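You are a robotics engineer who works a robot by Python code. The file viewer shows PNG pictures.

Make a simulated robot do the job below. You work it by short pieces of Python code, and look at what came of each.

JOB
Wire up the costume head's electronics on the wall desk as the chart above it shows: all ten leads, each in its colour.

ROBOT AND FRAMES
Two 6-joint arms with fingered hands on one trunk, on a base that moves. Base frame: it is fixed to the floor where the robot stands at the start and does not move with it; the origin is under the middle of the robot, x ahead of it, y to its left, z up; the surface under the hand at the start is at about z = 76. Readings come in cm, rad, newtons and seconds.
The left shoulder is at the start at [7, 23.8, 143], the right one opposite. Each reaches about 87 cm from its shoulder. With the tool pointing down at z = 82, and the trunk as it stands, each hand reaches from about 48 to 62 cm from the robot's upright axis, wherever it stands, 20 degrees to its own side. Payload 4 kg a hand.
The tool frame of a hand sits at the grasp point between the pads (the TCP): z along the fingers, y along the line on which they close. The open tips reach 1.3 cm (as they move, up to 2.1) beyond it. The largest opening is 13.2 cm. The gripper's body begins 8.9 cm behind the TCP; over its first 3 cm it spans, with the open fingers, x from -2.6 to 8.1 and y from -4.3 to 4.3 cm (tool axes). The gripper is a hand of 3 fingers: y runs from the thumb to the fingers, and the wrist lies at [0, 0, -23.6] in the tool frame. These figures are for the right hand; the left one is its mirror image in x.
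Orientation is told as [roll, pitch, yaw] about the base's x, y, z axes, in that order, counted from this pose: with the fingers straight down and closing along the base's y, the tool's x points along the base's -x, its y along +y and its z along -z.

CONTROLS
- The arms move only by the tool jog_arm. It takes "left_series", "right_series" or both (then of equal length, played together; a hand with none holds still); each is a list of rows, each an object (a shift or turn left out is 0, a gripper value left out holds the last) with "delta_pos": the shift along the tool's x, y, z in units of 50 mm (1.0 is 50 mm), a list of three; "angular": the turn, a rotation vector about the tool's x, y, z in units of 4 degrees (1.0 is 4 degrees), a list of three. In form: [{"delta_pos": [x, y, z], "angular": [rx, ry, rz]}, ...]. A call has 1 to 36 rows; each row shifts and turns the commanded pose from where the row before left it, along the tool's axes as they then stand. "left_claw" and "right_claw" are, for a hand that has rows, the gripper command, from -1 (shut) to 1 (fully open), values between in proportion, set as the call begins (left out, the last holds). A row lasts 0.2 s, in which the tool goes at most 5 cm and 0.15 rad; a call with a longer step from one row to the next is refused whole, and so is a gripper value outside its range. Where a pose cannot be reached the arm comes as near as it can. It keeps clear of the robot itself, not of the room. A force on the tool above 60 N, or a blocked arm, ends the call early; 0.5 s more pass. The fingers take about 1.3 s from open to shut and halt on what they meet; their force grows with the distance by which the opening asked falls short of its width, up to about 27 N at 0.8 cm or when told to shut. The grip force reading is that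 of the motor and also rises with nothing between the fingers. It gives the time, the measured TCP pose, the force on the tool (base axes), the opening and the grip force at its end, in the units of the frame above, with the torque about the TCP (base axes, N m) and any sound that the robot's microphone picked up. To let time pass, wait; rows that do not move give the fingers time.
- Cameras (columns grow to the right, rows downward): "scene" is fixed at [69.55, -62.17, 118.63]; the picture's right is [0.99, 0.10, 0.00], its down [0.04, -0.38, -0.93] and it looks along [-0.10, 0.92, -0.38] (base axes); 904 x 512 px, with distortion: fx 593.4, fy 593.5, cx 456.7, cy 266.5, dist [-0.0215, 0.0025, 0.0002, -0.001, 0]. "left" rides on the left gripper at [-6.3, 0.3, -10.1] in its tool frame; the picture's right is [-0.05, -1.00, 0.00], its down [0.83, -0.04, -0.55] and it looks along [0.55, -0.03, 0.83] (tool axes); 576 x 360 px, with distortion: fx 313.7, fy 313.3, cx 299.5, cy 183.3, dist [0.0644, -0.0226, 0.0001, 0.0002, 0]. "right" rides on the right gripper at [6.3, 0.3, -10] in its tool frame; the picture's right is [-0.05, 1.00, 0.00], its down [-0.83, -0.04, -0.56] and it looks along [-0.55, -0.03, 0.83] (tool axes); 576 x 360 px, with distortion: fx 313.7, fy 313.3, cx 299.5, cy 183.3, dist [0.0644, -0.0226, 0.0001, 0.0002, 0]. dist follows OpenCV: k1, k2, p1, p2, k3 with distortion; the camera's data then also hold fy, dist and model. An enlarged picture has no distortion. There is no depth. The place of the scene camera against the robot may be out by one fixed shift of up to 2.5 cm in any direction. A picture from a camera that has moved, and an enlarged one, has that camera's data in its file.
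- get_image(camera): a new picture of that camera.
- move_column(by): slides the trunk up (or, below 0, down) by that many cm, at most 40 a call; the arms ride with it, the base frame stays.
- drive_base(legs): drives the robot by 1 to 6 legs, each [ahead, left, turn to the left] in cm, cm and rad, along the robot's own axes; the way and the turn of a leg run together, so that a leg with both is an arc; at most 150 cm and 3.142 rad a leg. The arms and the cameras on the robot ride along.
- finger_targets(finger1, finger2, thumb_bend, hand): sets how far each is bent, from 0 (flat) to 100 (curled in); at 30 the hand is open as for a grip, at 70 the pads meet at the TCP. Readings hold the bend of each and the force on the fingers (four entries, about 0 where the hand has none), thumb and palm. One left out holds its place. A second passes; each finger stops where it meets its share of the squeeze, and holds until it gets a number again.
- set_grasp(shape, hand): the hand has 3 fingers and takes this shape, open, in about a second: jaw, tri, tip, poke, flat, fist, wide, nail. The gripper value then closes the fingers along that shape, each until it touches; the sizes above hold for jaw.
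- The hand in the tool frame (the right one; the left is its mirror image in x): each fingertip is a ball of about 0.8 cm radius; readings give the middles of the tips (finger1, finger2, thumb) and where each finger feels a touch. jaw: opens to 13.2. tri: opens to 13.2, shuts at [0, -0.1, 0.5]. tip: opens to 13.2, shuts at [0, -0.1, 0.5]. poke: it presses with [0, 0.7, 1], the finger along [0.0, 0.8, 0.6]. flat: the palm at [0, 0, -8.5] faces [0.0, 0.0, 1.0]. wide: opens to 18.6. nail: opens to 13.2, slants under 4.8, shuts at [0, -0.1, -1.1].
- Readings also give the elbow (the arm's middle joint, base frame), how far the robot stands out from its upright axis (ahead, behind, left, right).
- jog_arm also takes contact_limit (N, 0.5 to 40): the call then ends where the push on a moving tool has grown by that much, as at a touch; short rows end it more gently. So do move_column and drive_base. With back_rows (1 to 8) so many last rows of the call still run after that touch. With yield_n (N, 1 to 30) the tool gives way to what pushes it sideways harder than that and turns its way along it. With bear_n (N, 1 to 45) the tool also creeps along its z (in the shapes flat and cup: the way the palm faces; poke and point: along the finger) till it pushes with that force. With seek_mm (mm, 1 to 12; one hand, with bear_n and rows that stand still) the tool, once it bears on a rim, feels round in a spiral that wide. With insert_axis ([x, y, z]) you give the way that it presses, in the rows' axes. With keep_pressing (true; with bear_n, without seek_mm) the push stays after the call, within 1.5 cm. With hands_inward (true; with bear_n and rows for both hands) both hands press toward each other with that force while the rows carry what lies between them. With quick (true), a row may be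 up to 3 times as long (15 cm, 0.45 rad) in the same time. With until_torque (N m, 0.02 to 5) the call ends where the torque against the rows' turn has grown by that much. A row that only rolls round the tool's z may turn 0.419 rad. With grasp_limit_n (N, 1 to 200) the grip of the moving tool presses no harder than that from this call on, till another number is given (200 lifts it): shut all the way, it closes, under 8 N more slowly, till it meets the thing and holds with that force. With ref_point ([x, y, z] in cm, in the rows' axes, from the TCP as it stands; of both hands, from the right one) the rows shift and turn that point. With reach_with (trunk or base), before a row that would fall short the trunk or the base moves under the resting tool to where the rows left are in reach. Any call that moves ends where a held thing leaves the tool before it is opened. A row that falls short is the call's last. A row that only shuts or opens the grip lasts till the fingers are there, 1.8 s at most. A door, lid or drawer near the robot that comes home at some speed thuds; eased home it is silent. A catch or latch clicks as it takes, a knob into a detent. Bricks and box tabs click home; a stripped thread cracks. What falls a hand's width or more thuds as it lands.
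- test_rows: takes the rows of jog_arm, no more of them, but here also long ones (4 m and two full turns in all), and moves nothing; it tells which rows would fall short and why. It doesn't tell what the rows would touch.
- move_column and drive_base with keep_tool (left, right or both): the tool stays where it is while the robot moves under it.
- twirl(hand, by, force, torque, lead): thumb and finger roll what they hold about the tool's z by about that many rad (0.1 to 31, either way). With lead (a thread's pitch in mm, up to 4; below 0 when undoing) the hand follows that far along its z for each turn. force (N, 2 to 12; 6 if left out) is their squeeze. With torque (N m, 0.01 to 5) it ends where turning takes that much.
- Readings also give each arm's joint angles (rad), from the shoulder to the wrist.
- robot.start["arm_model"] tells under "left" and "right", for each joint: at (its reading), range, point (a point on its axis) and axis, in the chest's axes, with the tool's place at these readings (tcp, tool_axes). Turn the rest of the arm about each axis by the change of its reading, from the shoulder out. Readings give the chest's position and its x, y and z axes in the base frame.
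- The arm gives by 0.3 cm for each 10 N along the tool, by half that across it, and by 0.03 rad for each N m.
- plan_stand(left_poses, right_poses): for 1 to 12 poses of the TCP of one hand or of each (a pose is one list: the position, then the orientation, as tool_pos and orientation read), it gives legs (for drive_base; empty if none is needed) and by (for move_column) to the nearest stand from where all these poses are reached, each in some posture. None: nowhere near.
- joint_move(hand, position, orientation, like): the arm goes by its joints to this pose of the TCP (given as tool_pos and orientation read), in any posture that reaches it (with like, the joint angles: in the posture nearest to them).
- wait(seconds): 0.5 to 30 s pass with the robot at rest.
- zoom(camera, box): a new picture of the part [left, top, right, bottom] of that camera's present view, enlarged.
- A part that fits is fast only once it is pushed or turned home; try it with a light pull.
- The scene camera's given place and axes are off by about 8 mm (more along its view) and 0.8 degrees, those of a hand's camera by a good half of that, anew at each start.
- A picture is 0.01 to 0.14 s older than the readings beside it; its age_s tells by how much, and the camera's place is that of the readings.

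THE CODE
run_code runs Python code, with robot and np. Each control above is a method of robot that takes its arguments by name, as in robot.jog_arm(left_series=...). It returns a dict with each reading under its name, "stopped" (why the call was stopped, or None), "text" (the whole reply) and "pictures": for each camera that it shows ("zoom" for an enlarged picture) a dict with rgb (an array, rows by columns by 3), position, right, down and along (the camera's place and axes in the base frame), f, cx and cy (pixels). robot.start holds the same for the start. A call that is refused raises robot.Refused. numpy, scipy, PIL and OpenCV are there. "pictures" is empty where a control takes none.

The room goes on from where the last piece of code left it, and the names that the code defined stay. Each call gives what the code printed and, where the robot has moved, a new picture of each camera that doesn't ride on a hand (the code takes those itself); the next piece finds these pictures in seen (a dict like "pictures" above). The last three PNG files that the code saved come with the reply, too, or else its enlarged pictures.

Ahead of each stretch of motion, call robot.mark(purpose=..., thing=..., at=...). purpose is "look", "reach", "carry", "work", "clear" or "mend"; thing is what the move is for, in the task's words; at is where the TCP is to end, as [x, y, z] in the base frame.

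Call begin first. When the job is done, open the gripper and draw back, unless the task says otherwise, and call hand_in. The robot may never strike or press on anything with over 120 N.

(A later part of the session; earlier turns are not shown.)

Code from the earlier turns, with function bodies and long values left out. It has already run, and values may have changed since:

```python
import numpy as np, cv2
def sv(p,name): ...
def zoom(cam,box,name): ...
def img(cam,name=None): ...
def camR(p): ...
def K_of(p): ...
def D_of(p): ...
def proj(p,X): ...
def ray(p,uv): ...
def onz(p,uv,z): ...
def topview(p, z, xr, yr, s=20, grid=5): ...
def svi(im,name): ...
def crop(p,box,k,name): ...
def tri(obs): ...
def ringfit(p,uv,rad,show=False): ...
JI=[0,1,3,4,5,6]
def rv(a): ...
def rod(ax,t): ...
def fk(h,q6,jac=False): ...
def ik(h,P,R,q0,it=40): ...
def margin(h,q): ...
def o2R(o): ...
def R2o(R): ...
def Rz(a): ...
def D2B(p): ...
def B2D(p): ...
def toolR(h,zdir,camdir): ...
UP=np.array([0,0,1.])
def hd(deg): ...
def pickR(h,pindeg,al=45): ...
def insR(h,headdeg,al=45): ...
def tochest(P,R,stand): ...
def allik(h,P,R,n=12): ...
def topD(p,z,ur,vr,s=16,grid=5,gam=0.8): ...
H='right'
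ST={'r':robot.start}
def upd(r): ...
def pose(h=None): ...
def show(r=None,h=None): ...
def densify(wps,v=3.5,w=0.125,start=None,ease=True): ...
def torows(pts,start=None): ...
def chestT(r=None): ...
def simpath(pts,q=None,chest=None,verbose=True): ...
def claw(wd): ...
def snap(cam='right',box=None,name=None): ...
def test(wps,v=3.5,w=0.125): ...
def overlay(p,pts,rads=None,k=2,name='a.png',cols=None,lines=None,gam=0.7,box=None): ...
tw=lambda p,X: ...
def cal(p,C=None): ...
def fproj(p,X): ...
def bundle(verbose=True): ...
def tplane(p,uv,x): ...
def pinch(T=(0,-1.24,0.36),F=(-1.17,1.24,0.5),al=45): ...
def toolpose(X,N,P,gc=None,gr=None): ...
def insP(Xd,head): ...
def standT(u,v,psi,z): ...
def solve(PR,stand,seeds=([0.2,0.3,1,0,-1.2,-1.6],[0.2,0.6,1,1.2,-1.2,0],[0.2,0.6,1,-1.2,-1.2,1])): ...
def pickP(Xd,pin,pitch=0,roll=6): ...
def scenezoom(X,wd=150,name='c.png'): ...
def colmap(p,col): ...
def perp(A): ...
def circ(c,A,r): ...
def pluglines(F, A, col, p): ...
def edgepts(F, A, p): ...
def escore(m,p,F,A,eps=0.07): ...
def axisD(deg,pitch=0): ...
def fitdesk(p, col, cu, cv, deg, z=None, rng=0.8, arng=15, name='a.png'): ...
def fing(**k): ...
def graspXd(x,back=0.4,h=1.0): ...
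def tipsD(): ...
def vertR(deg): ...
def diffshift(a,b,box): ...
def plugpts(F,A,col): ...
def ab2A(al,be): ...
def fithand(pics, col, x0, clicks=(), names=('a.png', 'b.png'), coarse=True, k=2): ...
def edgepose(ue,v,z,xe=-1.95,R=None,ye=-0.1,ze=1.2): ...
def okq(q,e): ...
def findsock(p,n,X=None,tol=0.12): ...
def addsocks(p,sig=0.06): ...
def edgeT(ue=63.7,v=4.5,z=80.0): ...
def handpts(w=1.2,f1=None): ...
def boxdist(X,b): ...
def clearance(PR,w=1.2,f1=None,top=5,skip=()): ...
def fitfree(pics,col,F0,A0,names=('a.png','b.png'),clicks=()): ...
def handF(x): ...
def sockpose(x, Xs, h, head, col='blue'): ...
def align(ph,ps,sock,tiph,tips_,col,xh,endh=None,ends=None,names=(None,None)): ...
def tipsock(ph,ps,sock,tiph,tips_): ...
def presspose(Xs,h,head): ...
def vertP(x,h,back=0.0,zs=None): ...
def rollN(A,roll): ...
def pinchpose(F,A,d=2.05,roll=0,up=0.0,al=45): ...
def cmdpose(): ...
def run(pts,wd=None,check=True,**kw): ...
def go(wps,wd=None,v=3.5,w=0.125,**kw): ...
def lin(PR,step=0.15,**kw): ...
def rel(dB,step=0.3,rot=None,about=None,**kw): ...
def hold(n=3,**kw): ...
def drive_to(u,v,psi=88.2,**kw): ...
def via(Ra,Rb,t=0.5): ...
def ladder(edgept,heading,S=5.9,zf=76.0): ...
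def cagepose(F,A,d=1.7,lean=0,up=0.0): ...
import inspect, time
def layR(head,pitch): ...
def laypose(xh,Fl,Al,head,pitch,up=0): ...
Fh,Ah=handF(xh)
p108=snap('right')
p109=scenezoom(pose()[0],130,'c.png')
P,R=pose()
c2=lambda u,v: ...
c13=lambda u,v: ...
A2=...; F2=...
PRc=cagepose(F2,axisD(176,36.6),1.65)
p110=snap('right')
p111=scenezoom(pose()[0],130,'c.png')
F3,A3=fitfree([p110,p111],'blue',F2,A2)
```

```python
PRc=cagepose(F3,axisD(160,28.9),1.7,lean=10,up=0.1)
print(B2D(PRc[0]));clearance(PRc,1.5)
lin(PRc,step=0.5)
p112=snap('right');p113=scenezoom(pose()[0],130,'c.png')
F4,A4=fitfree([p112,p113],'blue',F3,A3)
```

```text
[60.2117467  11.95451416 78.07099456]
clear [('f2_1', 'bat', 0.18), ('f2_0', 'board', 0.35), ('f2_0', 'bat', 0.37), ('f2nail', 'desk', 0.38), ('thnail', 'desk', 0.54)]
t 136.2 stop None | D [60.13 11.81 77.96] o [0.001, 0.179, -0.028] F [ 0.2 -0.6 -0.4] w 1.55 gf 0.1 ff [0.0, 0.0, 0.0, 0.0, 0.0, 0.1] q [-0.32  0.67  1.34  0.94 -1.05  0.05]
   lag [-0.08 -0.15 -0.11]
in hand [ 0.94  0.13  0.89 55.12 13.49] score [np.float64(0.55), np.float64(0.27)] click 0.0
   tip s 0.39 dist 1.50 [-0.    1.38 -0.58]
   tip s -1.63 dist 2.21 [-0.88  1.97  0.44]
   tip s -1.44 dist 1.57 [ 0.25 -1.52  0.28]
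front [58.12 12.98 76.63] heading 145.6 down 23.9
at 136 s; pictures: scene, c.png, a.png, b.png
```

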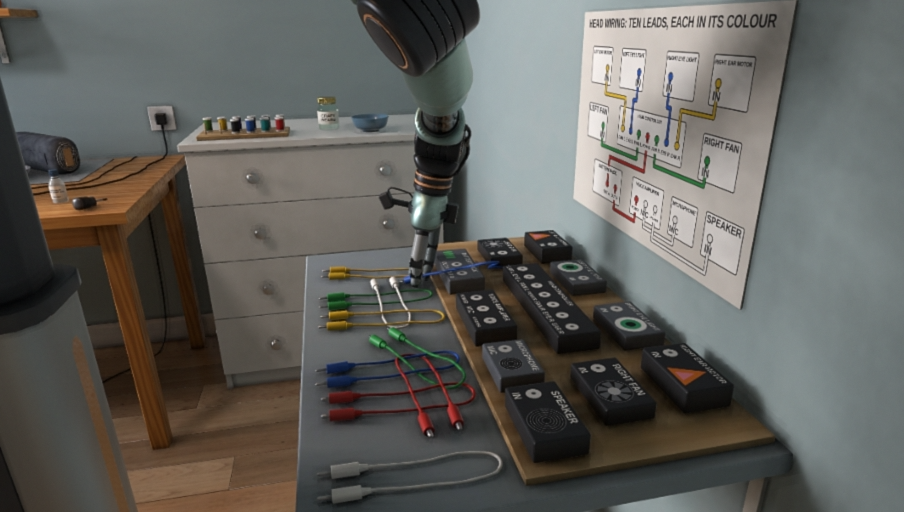

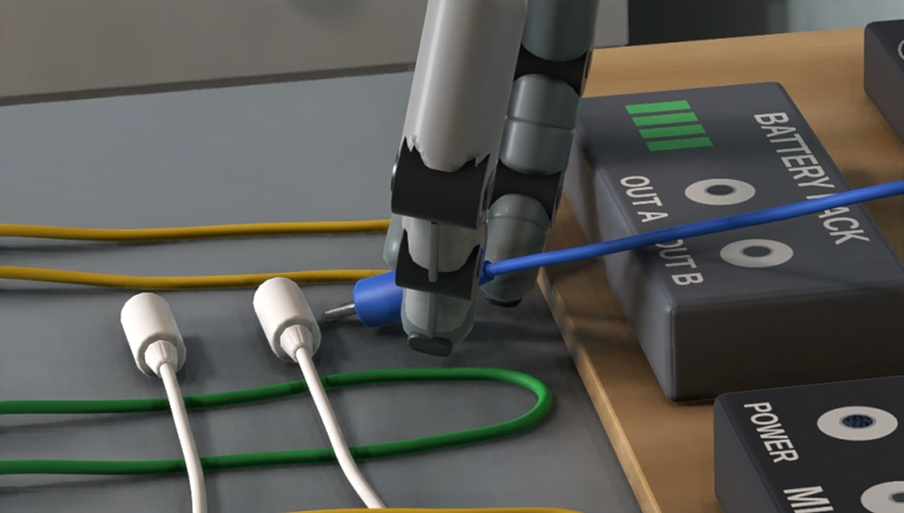

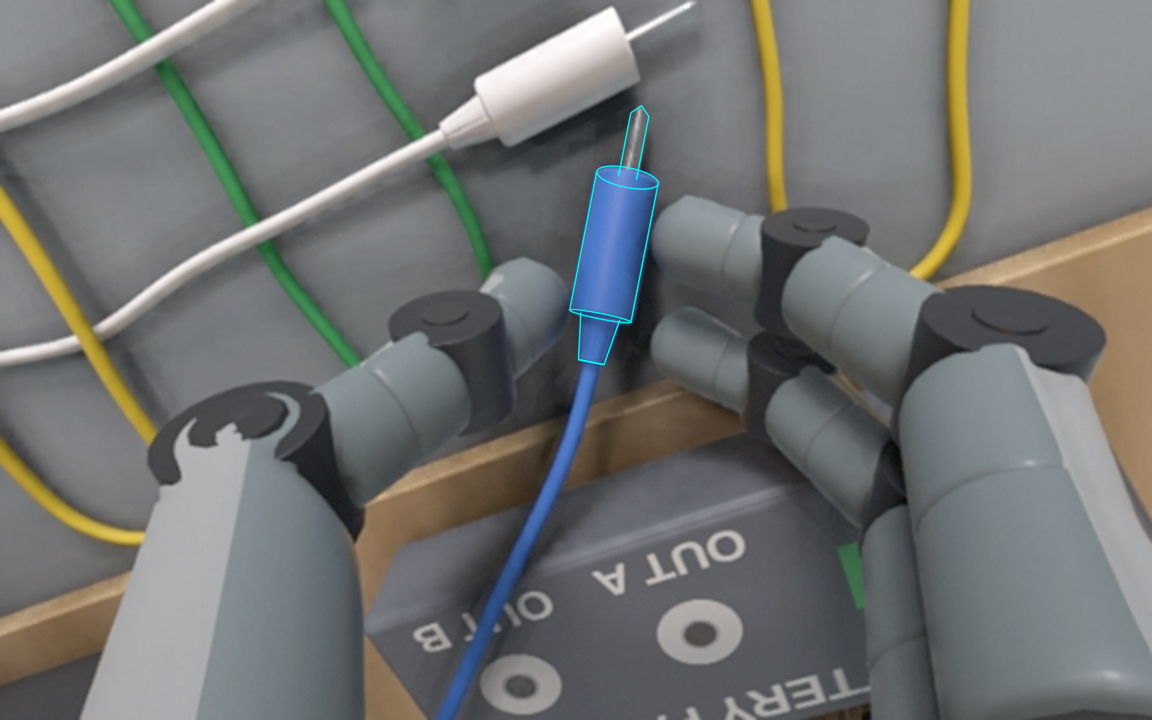

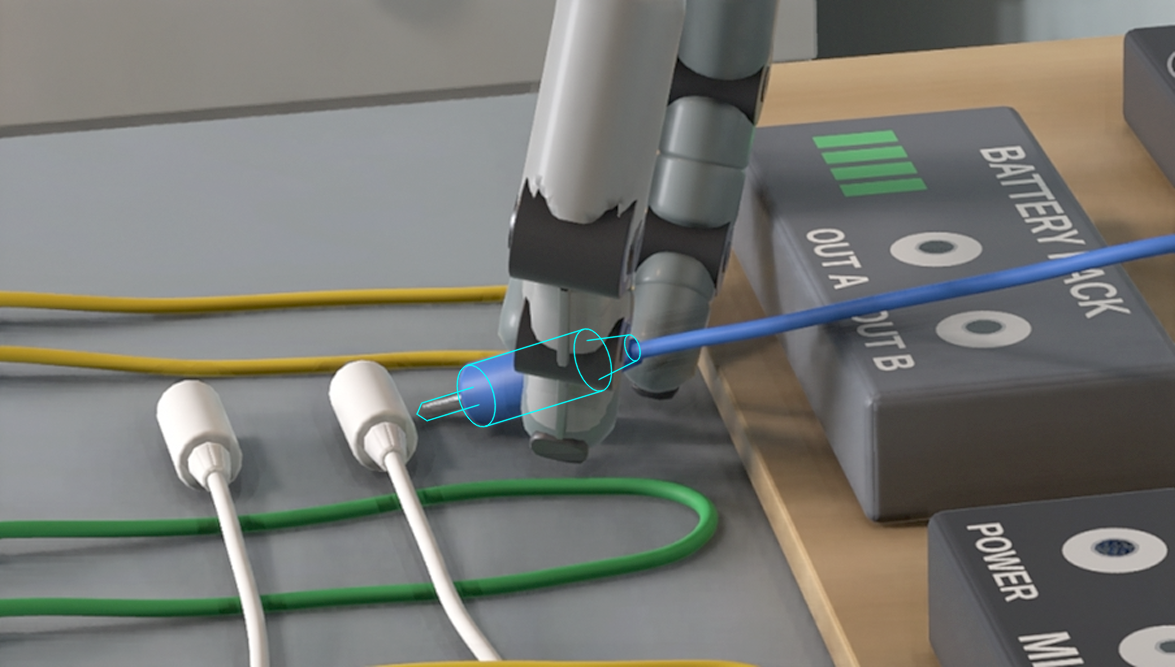

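```python
PRc=cagepose(F4,axisD(147,23.9),1.65,lean=13,up=0.2)
print(B2D(PRc[0]));clearance(PRc,2.2)
lin(PRc,step=0.5,wd=2.1)
p114=snap('right');p115=scenezoom(pose()[0],130,'c.png')
F5,A5=fitfree([p114,p115],'blue',F4,A4)
```

```text
[59.48770965 12.12895006 77.94087842]
clear [('f2_1', 'bat', 0.09), ('f2nail', 'desk', 0.2), ('f2_0', 'bat', 0.37), ('f2_0', 'desk', 0.38), ('thnail', 'desk', 0.42)]
t 137.2 stop None | D [59.35 12.04 77.88] o [-0.007, 0.228, -0.257] F [-0.4 -0.1  0.8] w 2.08 gf 0.0 ff [0.0, 0.0, 0.1, 0.1, 0.0, 0.0] q [-0.36  0.68  1.36  1.   -0.98  0.25]
   lag [-0.14 -0.09 -0.06]
in hand [ 0.24  0.19  0.7  56.26  2.19] score [np.float64(0.54), np.float64(0.23)] click 0.0
   tip s 0.78 dist 1.75 [ 0.36  1.59 -0.65]
   tip s -1.27 dist 1.82 [-0.4   1.71  0.48]
   tip s -0.42 dist 2.12 [ 0.12 -2.12 -0.03]
front [58.1  13.04 76.69] heading 145.2 down 20.7
at 137 s; pictures: scene, c.png, a.png, b.png
```

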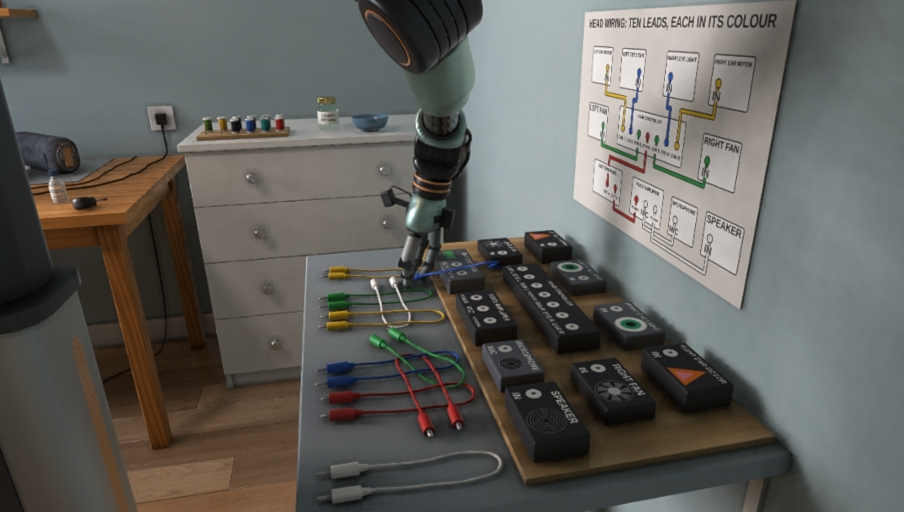

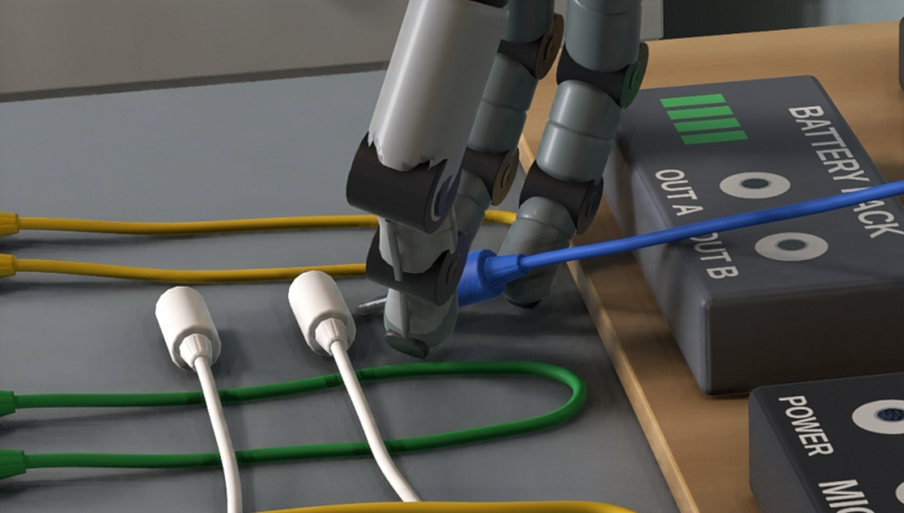

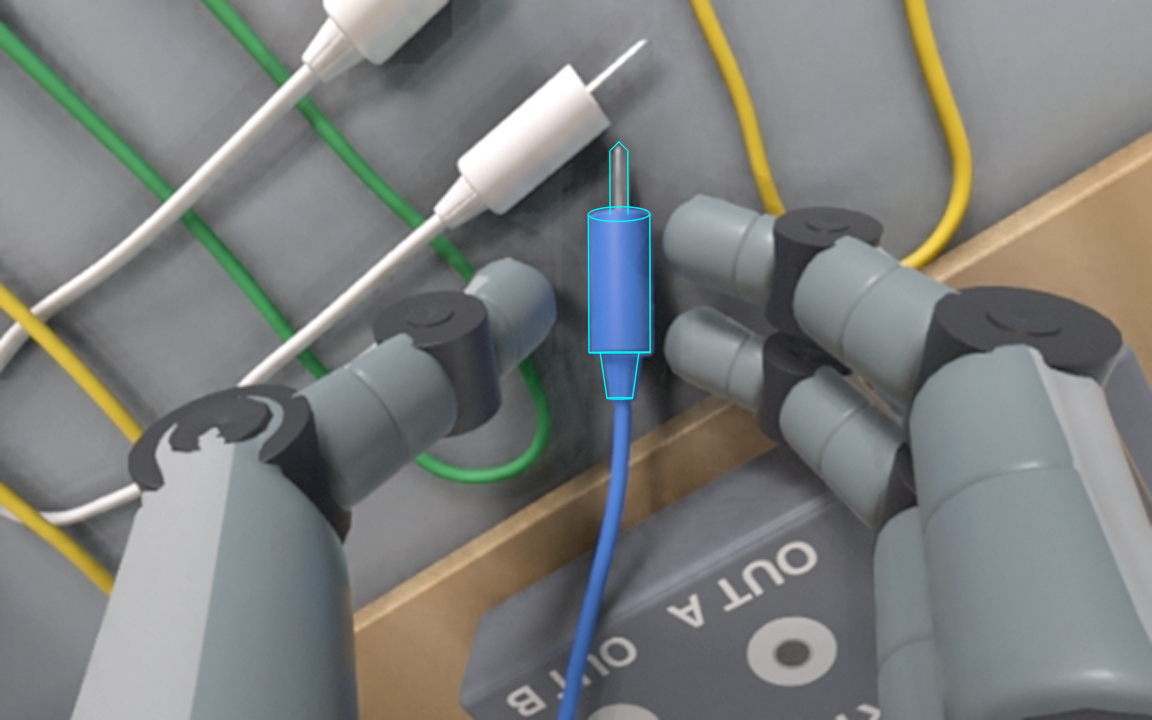

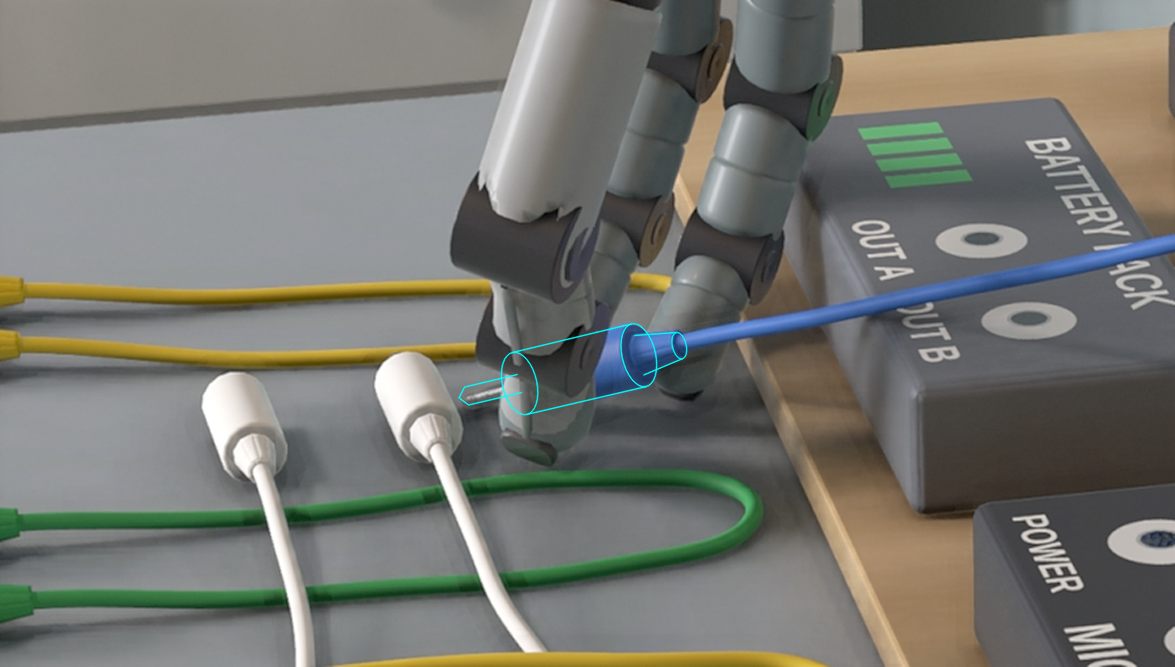

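```python
hold(1,right_claw=-1,grasp_limit_n=4)
print(ST['r']['right_fingertips'],ST['r']['right_touch'])
p116=snap('right',name='c.png')
robot.mark(purpose='carry',thing='blue lead plug',at=(pose()[0]+UP*2.5).tolist())
rel(UP*2.4+hd(147)*0.8,step=0.4)
print(ST['r']['right_fingertips'],ST['r']['right_touch'])
p117=snap('right',name='a.png');p118=scenezoom(pose()[0],130,'b.png')
```

```text
t 138.4 stop None | D [59.39 12.07 77.85] o [-0.007, 0.228, -0.255] F [0.1 0.1 1.1] w 0.72 gf 3.7 ff [2.3, 2.3, 0.1, 0.1, 4.8, 0.1] q [-0.36  0.68  1.35  1.   -0.98  0.25]
[[1.23, 1.11, 0.57], [-1.27, 1.19, 0.49], [-0.08, -1.26, 0.38]] [[0.98, 0.57, 0.73], [-1.01, 0.57, 0.33], [0.05, -0.55, 0.48]]
t 140.2 stop None | D [58.71 12.56 80.09] o [-0.007, 0.228, -0.255] F [-0.3 -1.6 -0.5] w 0.54 gf 4.4 ff [1.9, 2.2, 0.0, 0.0, 4.4, 0.1] q [-0.4   0.73  1.47  1.   -1.01  0.34]
   lag [-0.11 -0.   -0.25]
[[1.23, 1.11, 0.57], [-1.2, 1.07, 0.44], [0.02, -1.18, 0.53]] [[1.07, 0.54, 0.8], [-0.98, 0.53, 0.29], [-0.04, -0.46, 0.47]]
at 140 s; pictures: scene, c.png, a.png, b.png
```

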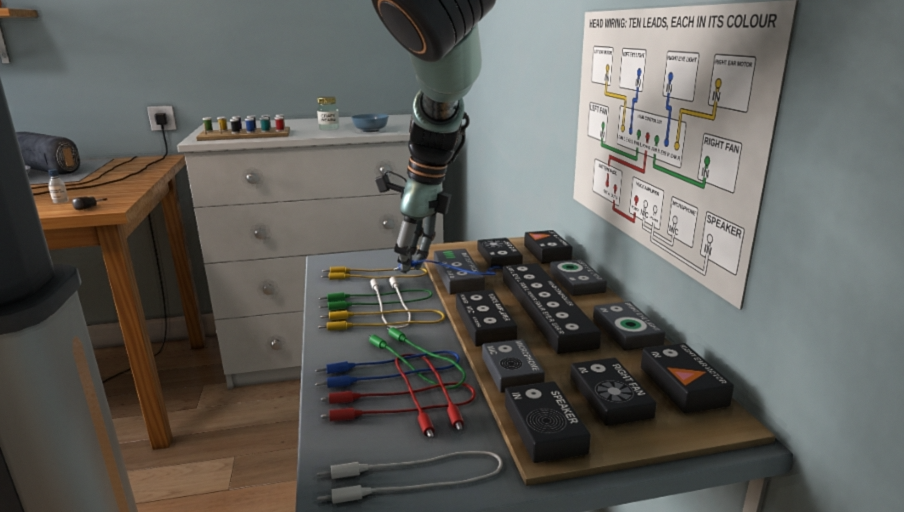

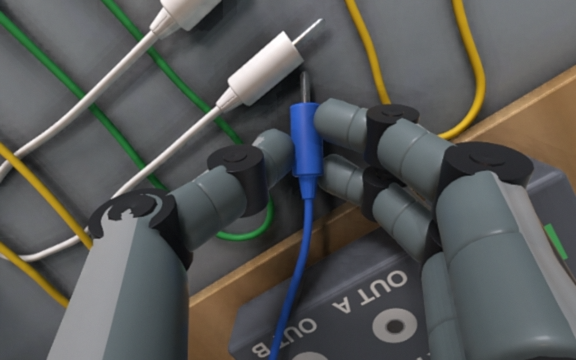

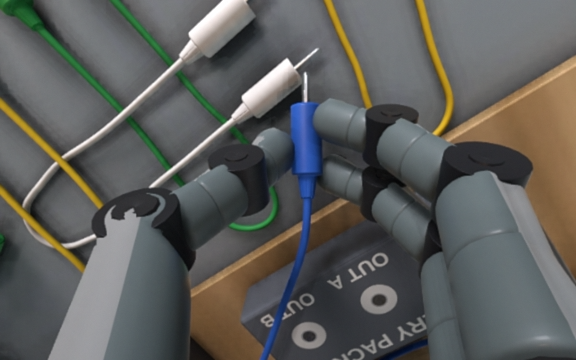

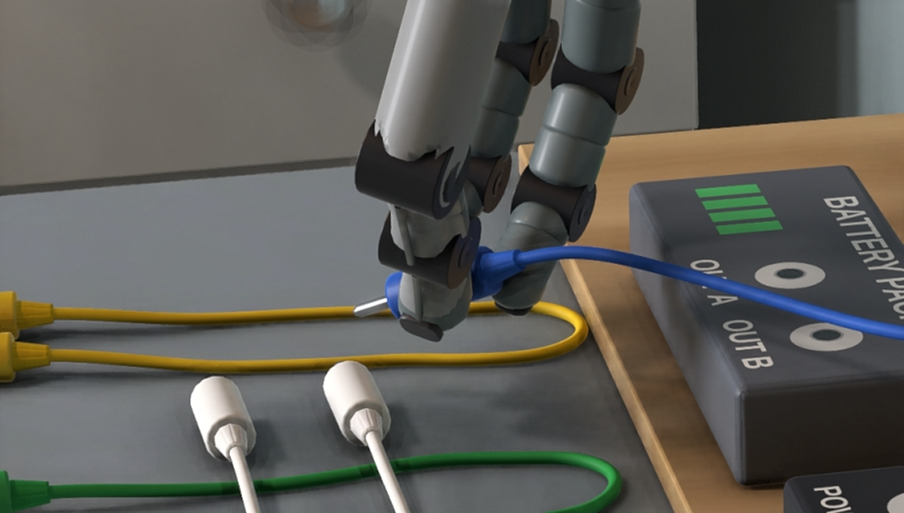

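```python
hold(2,right_claw=-1,grasp_limit_n=14)
print(ST['r']['right_fingertips'],ST['r']['right_touch'])
p119=snap('right');p120=scenezoom(pose()[0],130,'c.png')
xh=fithand([p119,p120],'blue',[0.24,0,0.7,56,0])
```

```text
t 141.5 stop None | D [58.7  12.55 80.11] o [-0.007, 0.228, -0.255] F [-0.1 -0.1  0.1] w 0.56 gf 14.1 ff [5.2, 6.8, 0.0, 0.1, 13.0, 0.0] q [-0.4   0.73  1.47  1.   -1.01  0.34]
[[1.18, 1.01, 0.5], [-1.2, 1.07, 0.44], [0.02, -1.0, 0.44]] [[0.91, 0.67, 0.77], [-0.97, 0.71, 0.23], [-0.03, -0.5, 0.4]]
in hand [ 0.32  0.15  0.62 53.42 -1.16] score [np.float64(0.4), np.float64(0.18)] click 0.0
   tip s 0.60 dist 1.06 [ 0.37  0.87 -0.47]
   tip s -1.35 dist 1.18 [-0.44  0.89  0.63]
   tip s -0.33 dist 1.16 [-0.04 -1.16  0.02]
at 142 s; pictures: scene, c.png, a.png, b.png
```

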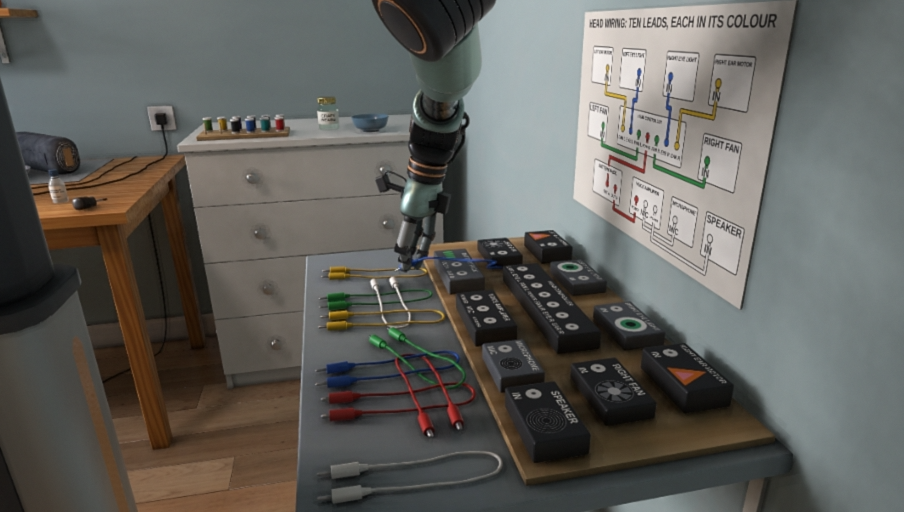

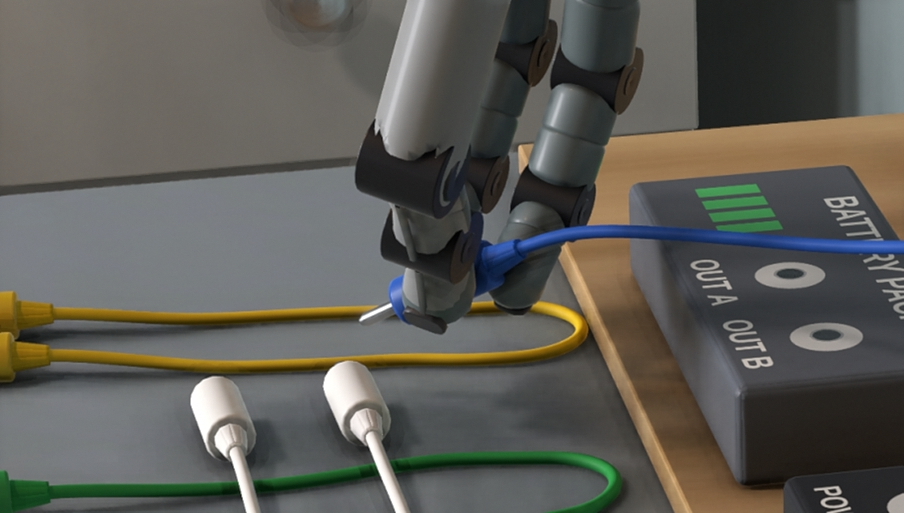

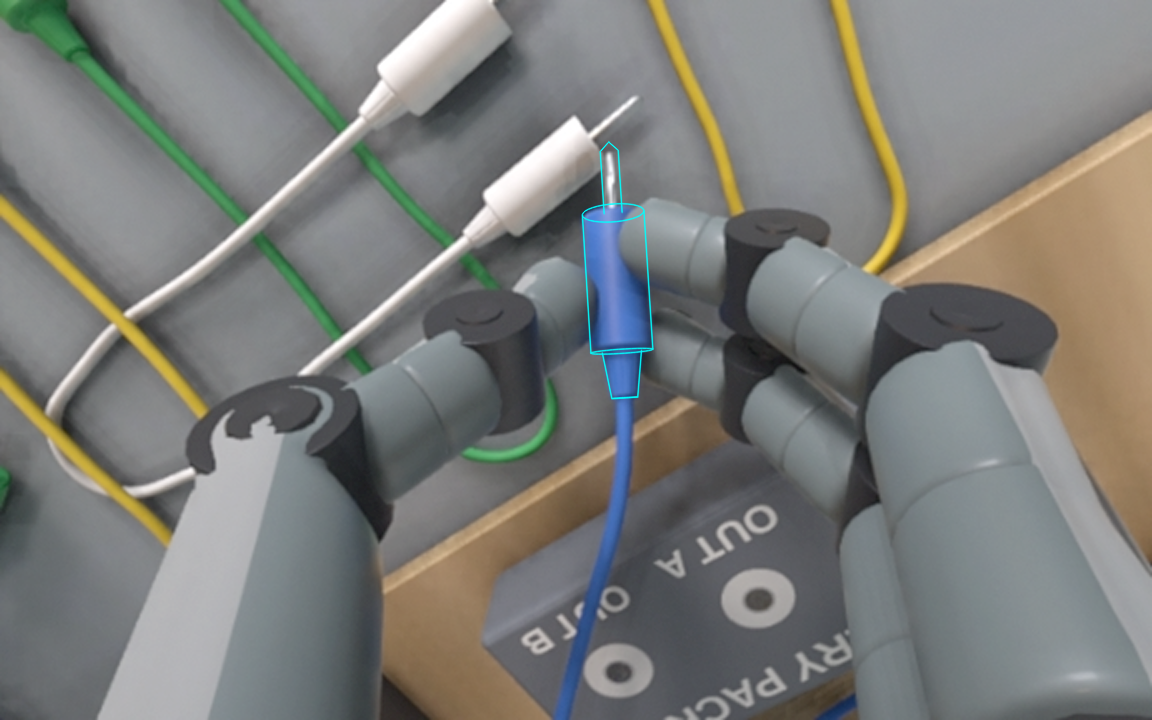

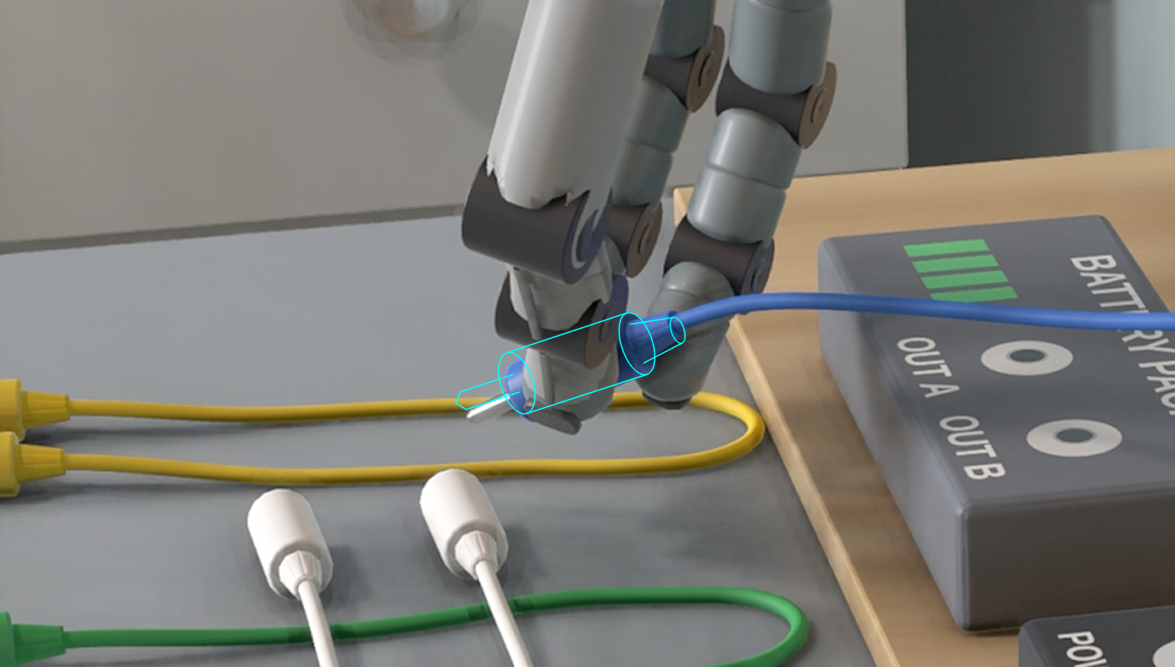

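```python
xh=fithand([p119,p120],'blue',[0.24,0,0.7,48,0],clicks=[(0,'tip',c2(610,149)),(1,'tip',c13(467,420)),(1,'end',c13(682,325))],names=(None,None))
hold(2,right_claw=-1,grasp_limit_n=20)
print(ST['r']['right_fingertips'],ST['r']['right_touch'])
p121=snap('right');p122=scenezoom(pose()[0],130,'c.png')
xh=fithand([p121,p122],'blue',xh,coarse=False)
```

```text
in hand [ 0.21  0.2   0.7  48.68 -1.84] score [np.float64(0.22), np.float64(0.2)] click 0.078
   tip s 0.57 dist 1.14 [ 0.54  0.83 -0.58]
   tip s -1.26 dist 1.11 [-0.47  0.83  0.57]
   tip s -0.28 dist 1.21 [ 0.02 -1.21 -0.08]
t 142.2 stop None | D [58.69 12.56 80.11] o [-0.007, 0.228, -0.255] F [ 0.6 -0.9 -0.7] w 0.49 gf 20.3 ff [8.0, 8.8, 0.0, 0.0, 18.1, 0.0] q [-0.4   0.73  1.47  1.   -1.01  0.34]
[[1.19, 0.94, 0.54], [-1.2, 1.07, 0.44], [0.02, -1.0, 0.44]] [[0.91, 0.57, 0.91], [-0.9, 0.7, 0.23], [0.0, -0.45, 0.41]]
in hand [ 0.32  0.15  0.61 52.8  -2.02] score [np.float64(0.39), np.float64(0.19)] click 0.0
   tip s 0.62 dist 1.00 [ 0.37  0.81 -0.45]
   tip s -1.35 dist 1.17 [-0.45  0.87  0.64]
   tip s -0.30 dist 1.16 [-0.06 -1.16  0.01]
at 142 s; pictures: scene, c.png, a.png, b.png
```

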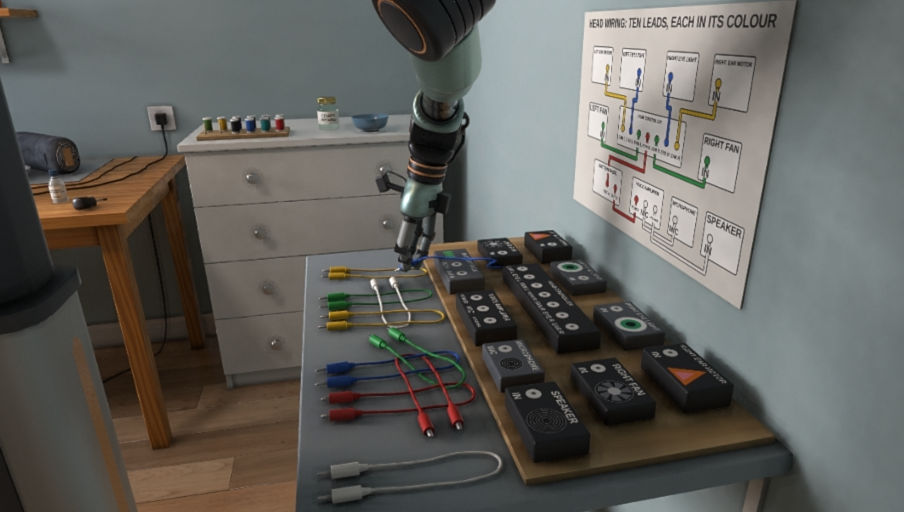

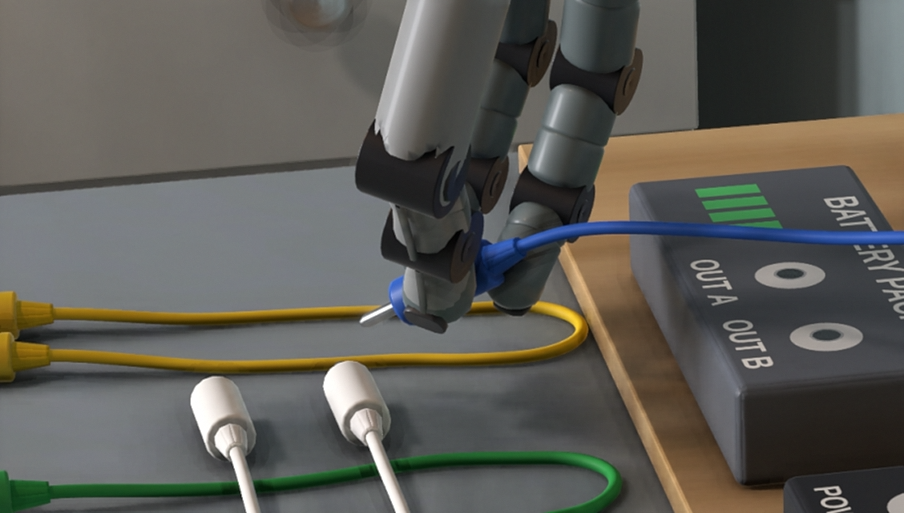

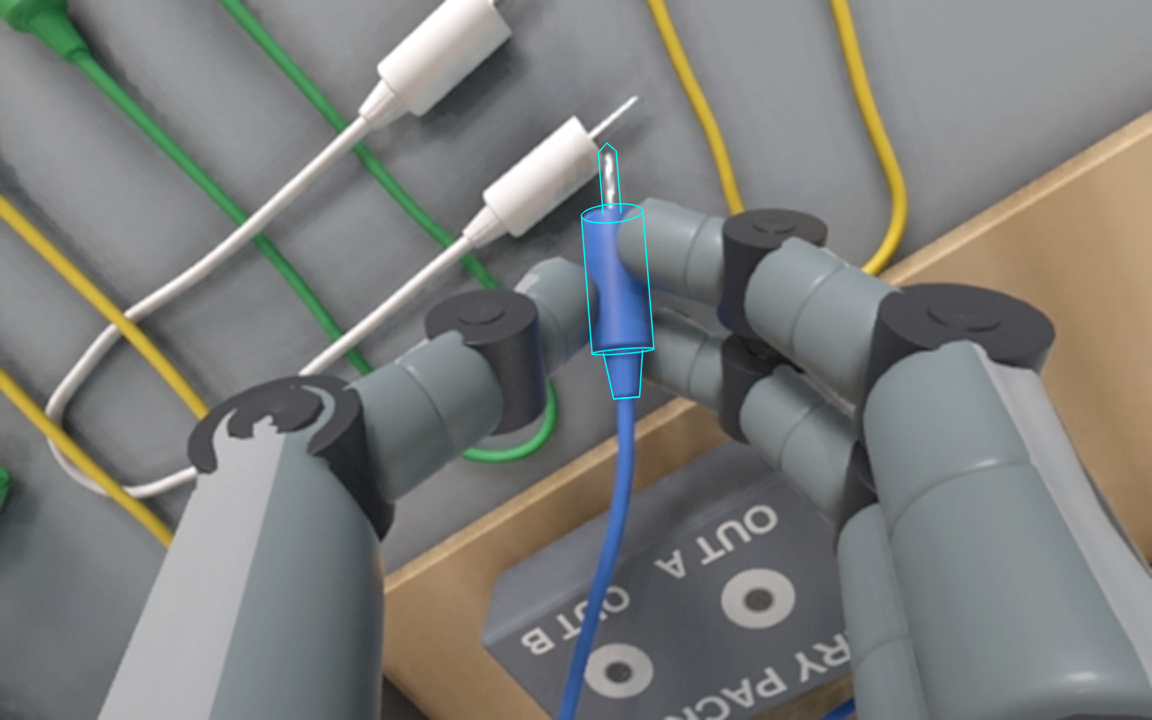

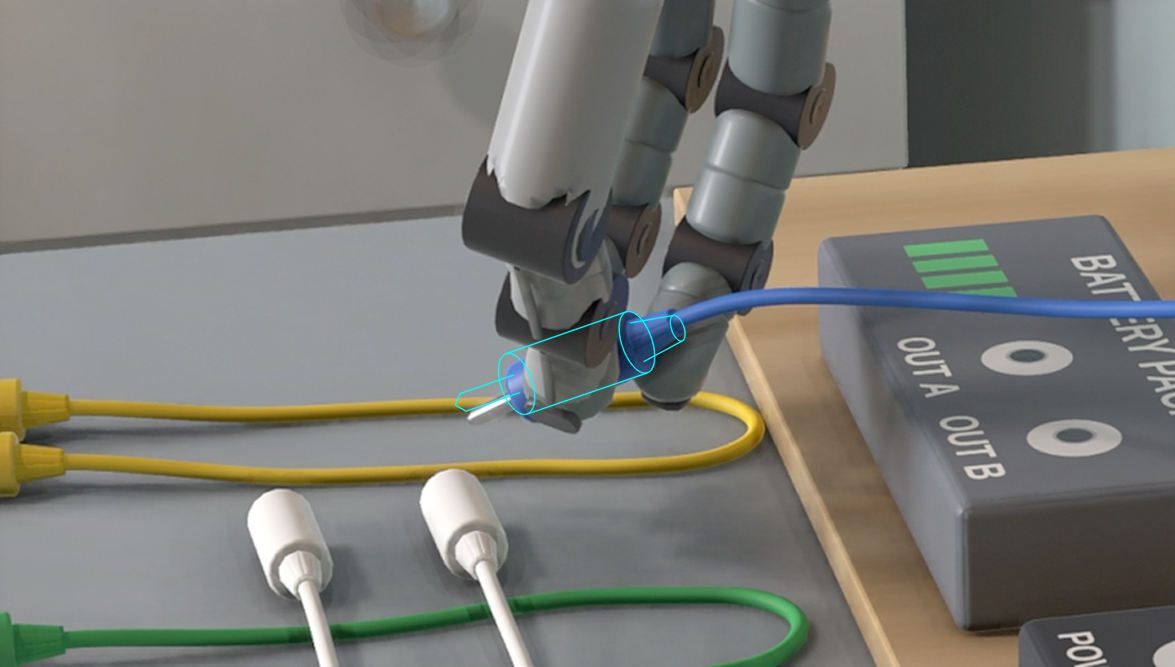

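```python
xh=fithand([p121,p122],'blue',[0.24,0,0.7,48,0],clicks=[(0,'tip',c2(609,149)),(1,'tip',c13(468,422)),(1,'end',c13(682,323))],names=(None,None))
p123=scenezoom(D2B([74,10,80]),150,'a.png')
for z in (95,100,105,108,111):
    for (u,v) in ((72,10),(60,11)):
        for hdg,pit in ((160,0),(170,25),(180,45)):
            q=solve((D2B([u,v,z]),layR(hdg,pit)),(13.4,-16.2,143)) if True else None
            print(z,u,hdg,pit,None if q is None else q.round(2),end=' | ')
        print()
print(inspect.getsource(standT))
```

```text
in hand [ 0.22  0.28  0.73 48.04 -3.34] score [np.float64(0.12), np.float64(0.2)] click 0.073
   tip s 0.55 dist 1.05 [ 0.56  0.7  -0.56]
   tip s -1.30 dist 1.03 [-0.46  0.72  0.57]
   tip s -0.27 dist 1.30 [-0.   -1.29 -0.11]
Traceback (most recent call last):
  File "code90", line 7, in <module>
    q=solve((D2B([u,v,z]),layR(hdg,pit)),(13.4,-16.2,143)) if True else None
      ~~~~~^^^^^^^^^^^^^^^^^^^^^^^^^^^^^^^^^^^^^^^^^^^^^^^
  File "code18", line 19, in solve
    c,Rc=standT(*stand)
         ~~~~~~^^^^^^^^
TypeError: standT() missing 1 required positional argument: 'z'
at 142 s; pictures: a.png
```

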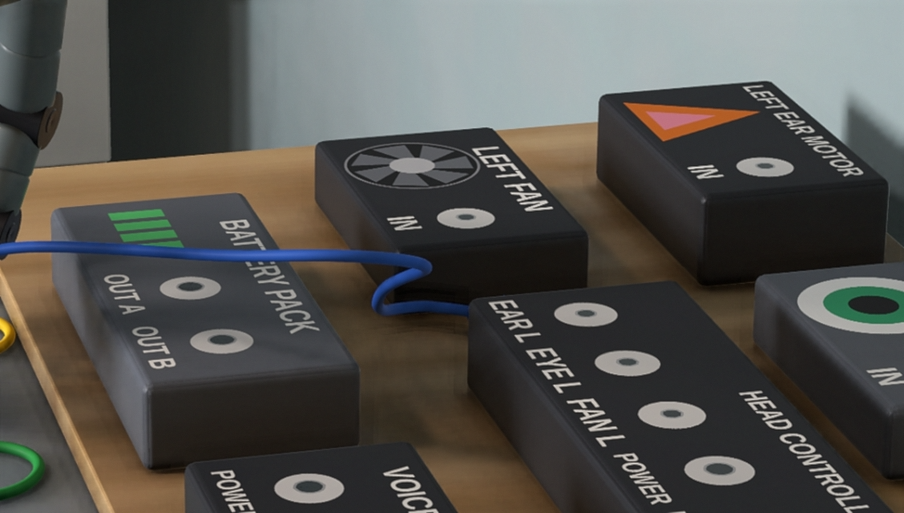

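```python
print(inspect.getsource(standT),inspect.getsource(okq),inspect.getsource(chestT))
def qfor(PR,q0=None):
    c,Rc=chestT();q=np.array(ST['r'][H+'_joint angles'])[JI] if q0 is None else q0
    q,e=ik(H,Rc.T@(PR[0]-c),Rc.T@PR[1],q,it=60);return q,e,margin(H,q).min()
for z in (95,102,108,111):
    for (u,v) in ((72,10),(60,11)):
        for hdg,pit in ((160,0),(170,25),(180,45)):
            q,e,m=qfor((D2B([u,v,z]),layR(hdg,pit)))
            print(z,u,hdg,pit,q.round(2),'%.2f %.2f'%(e,m))
```

```text
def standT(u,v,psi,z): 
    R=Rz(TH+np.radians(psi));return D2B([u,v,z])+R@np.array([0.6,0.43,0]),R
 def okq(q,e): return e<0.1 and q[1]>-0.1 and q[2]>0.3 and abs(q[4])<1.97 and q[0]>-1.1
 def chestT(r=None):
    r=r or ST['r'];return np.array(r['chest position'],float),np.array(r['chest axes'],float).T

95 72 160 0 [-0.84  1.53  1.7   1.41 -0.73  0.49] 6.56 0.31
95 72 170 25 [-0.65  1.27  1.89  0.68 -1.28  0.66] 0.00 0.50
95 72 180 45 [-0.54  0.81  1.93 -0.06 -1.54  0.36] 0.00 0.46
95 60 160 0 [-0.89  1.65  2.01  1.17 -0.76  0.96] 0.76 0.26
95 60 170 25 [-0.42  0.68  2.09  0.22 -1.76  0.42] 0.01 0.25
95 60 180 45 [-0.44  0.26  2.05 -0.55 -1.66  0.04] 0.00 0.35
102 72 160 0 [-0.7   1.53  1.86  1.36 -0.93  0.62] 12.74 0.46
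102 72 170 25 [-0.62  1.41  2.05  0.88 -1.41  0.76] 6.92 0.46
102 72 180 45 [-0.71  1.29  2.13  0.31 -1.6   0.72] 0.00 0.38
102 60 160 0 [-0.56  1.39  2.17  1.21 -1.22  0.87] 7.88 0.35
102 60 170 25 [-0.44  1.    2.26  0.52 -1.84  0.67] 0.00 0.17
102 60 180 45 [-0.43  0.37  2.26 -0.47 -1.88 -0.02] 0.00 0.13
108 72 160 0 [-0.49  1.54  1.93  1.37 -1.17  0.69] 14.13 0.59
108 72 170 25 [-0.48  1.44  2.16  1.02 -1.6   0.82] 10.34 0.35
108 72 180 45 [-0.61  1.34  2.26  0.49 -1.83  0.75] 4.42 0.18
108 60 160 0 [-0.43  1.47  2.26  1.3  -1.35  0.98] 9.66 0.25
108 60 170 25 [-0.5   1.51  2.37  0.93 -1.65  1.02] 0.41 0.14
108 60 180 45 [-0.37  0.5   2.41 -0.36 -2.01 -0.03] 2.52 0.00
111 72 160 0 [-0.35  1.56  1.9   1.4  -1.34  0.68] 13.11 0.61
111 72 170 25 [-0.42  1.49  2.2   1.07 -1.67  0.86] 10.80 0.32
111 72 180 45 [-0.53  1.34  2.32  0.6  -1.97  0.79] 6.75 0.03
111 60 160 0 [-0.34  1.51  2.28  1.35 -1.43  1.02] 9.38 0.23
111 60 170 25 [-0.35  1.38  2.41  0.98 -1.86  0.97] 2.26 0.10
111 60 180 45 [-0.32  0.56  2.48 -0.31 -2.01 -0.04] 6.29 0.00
at 142 s; pictures: none, as the robot has not moved
```

```python
def reachrow(u,z,hdg,pit,offs=range(5,61,5),tz=143):
    s=''
    for o in offs:
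        q=solve((D2B([u,o,z]),layR(hdg,pit)),(13.4,0,88.2,tz))
        s+=(' %2d'%o if q is not None else '  .')
    return s
for z in (82,90,100,105,110):
    for u in (55,66.5,76.5,85):
        print(z,u,'p45h180',reachrow(u,z,180,45),'| p45h150',reachrow(u,z,150,45),'| p45h210',reachrow(u,z,210,45))
```

```text
82 55 p45h180   5 10 15 20 25 30 35 40 45 50  .  . | p45h150   5 10 15 20 25 30 35 40  .  .  .  . | p45h210   5 10 15 20 25 30 35 40 45 50 55 60
82 66.5 p45h180   5 10 15 20 25 30 35 40 45 50  .  . | p45h150   5 10 15 20 25 30 35 40  .  .  .  . | p45h210   5 10 15 20 25 30 35 40 45 50 55  .
82 76.5 p45h180   5 10 15 20 25 30 35 40 45  .  .  . | p45h150   5 10 15 20 25 30 35  .  .  .  .  . | p45h210   5 10 15 20 25 30 35 40 45 50  .  .
82 85 p45h180   5 10 15 20 25 30 35 40  .  .  .  . | p45h150   5 10 15 20 25  .  .  .  .  .  .  . | p45h210   5 10 15 20 25 30 35 40 45  .  .  .
90 55 p45h180   5 10 15 20 25 30 35 40 45 50 55  . | p45h150   5 10 15 20 25 30 35 40 45 50  .  . | p45h210   .  . 15 20 25 30 35 40 45 50 55 60
90 66.5 p45h180   . 10 15 20 25 30 35 40 45 50 55  . | p45h150   5 10 15 20 25 30 35 40 45  .  .  . | p45h210   .  .  . 20 25 30 35 40 45 50 55 60
90 76.5 p45h180   . 10 15 20 25 30 35 40 45 50  .  . | p45h150   5 10 15 20 25 30 35 40  .  .  .  . | p45h210   .  .  . 20 25 30 35 40 45 50 55 60
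90 85 p45h180   .  . 15 20 25 30 35 40 45  .  .  . | p45h150   5 10 15 20 25 30 35  .  .  .  .  . | p45h210   .  .  . 20 25 30 35 40 45 50 55  .
100 55 p45h180   . 10 15 20 25 30 35 40 45 50 55 60 | p45h150   .  .  .  .  .  .  .  .  . 50 55  . | p45h210   .  .  . 20 25 30 35 40 45 50 55 60
100 66.5 p45h180   .  .  . 20 25 30 35 40 45 50 55 60 | p45h150   .  . 15  .  .  .  .  . 45 50  .  . | p45h210   .  .  .  .  . 30 35 40 45 50 55 60
100 76.5 p45h180   .  .  .  .  . 30 35 40 45 50 55 60 | p45h150   .  .  . 20 25 30 35 40 45 50  .  . | p45h210   .  .  .  .  .  . 35 40 45 50 55 60
100 85 p45h180   .  .  .  .  . 30 35 40 45 50 55  . | p45h150   .  .  . 20 25 30 35 40 45  .  .  . | p45h210   .  .  .  .  .  .  . 40 45 50 55 60
105 55 p45h180   .  .  .  . 25 30 35 40 45 50 55 60 | p45h150   .  .  .  .  .  .  .  .  .  . 55  . | p45h210   .  .  .  .  . 30 35 40 45 50 55 60
105 66.5 p45h180   .  .  .  . 25 30 35 40 45 50 55 60 | p45h150   .  .  .  .  .  .  .  .  . 50 55  . | p45h210   .  .  .  .  .  . 35 40 45 50 55 60
105 76.5 p45h180   .  .  .  .  .  . 35 40 45 50 55 60 | p45h150   .  .  .  . 25  .  . 40 45 50  .  . | p45h210   .  .  .  .  .  .  . 40 45 50 55 60
105 85 p45h180   .  .  .  .  .  . 35 40 45 50 55  . | p45h150   .  .  .  . 25 30 35 40 45  .  .  . | p45h210   .  .  .  .  .  .  .  . 45 50 55 60
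110 55 p45h180   .  .  .  .  .  .  . 40 45 50 55 60 | p45h150   .  .  .  .  .  .  .  .  .  .  .  . | p45h210   .  .  .  .  .  . 35 40 45 50 55 60
110 66.5 p45h180   .  .  .  .  . 30  .  . 45 50 55 60 | p45h150   .  .  .  .  .  .  .  .  .  . 55  . | p45h210   .  .  .  .  .  .  . 40 45 50 55 60
110 76.5 p45h180   .  .  .  .  .  . 35 40 45 50 55 60 | p45h150   .  .  .  .  .  .  .  . 45 50  .  . | p45h210   .  .  .  .  .  .  .  . 45 50 55 60
110 85 p45h180   .  .  .  .  .  .  . 40 45 50 55  . | p45h150   .  .  .  .  . 30 35 40 45  .  .  . | p45h210   .  .  .  .  .  .  .  . 45 50 55 60
at 142 s; pictures: none, as the robot has not moved
```

```python
Ri=layR(180,46)
robot.mark(purpose='carry',thing='blue lead (lift its other plug out of the gap)',at=D2B([66,11,105.5]).tolist())
wps=[(D2B([62,12,86]),via(pose()[1],Ri,0.6)),(D2B([68,11,96]),Ri),(D2B([67,11.5,105.5]),Ri)]
test(wps)
go(wps,v=2.6)
p124=snap('scene',[330,60,630,330],'a.png')
```

```text
sim n 14 err 0.00 marg [0.65 0.94 0.25 1.97 0.11 2.55] maxdq 0.17 min|q5| 1.05 qend [-0.5   0.98  2.26  0.1  -1.9   0.42]
every row is in reach
right fingertips at the last pose, as now bent (base frame): [[59.6, 32.2, 104.4], [61.1, 32.9, 106.1], [60.9, 30.6, 105.3]]
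t 145.9 stop None | D [ 67.09  11.37 105.47] o [-0.002, -0.797, 0.32] F [ 0.2  0.4 -1.5] w 0.49 gf 14.7 ff [8.7, 10.0, 0.0, 0.0, 18.6, 0.0] q [-0.53  1.04  2.26  0.16 -1.87  0.49]
   lag [ 0.09 -0.13 -0.03]
at 146 s; pictures: scene, a.png
```

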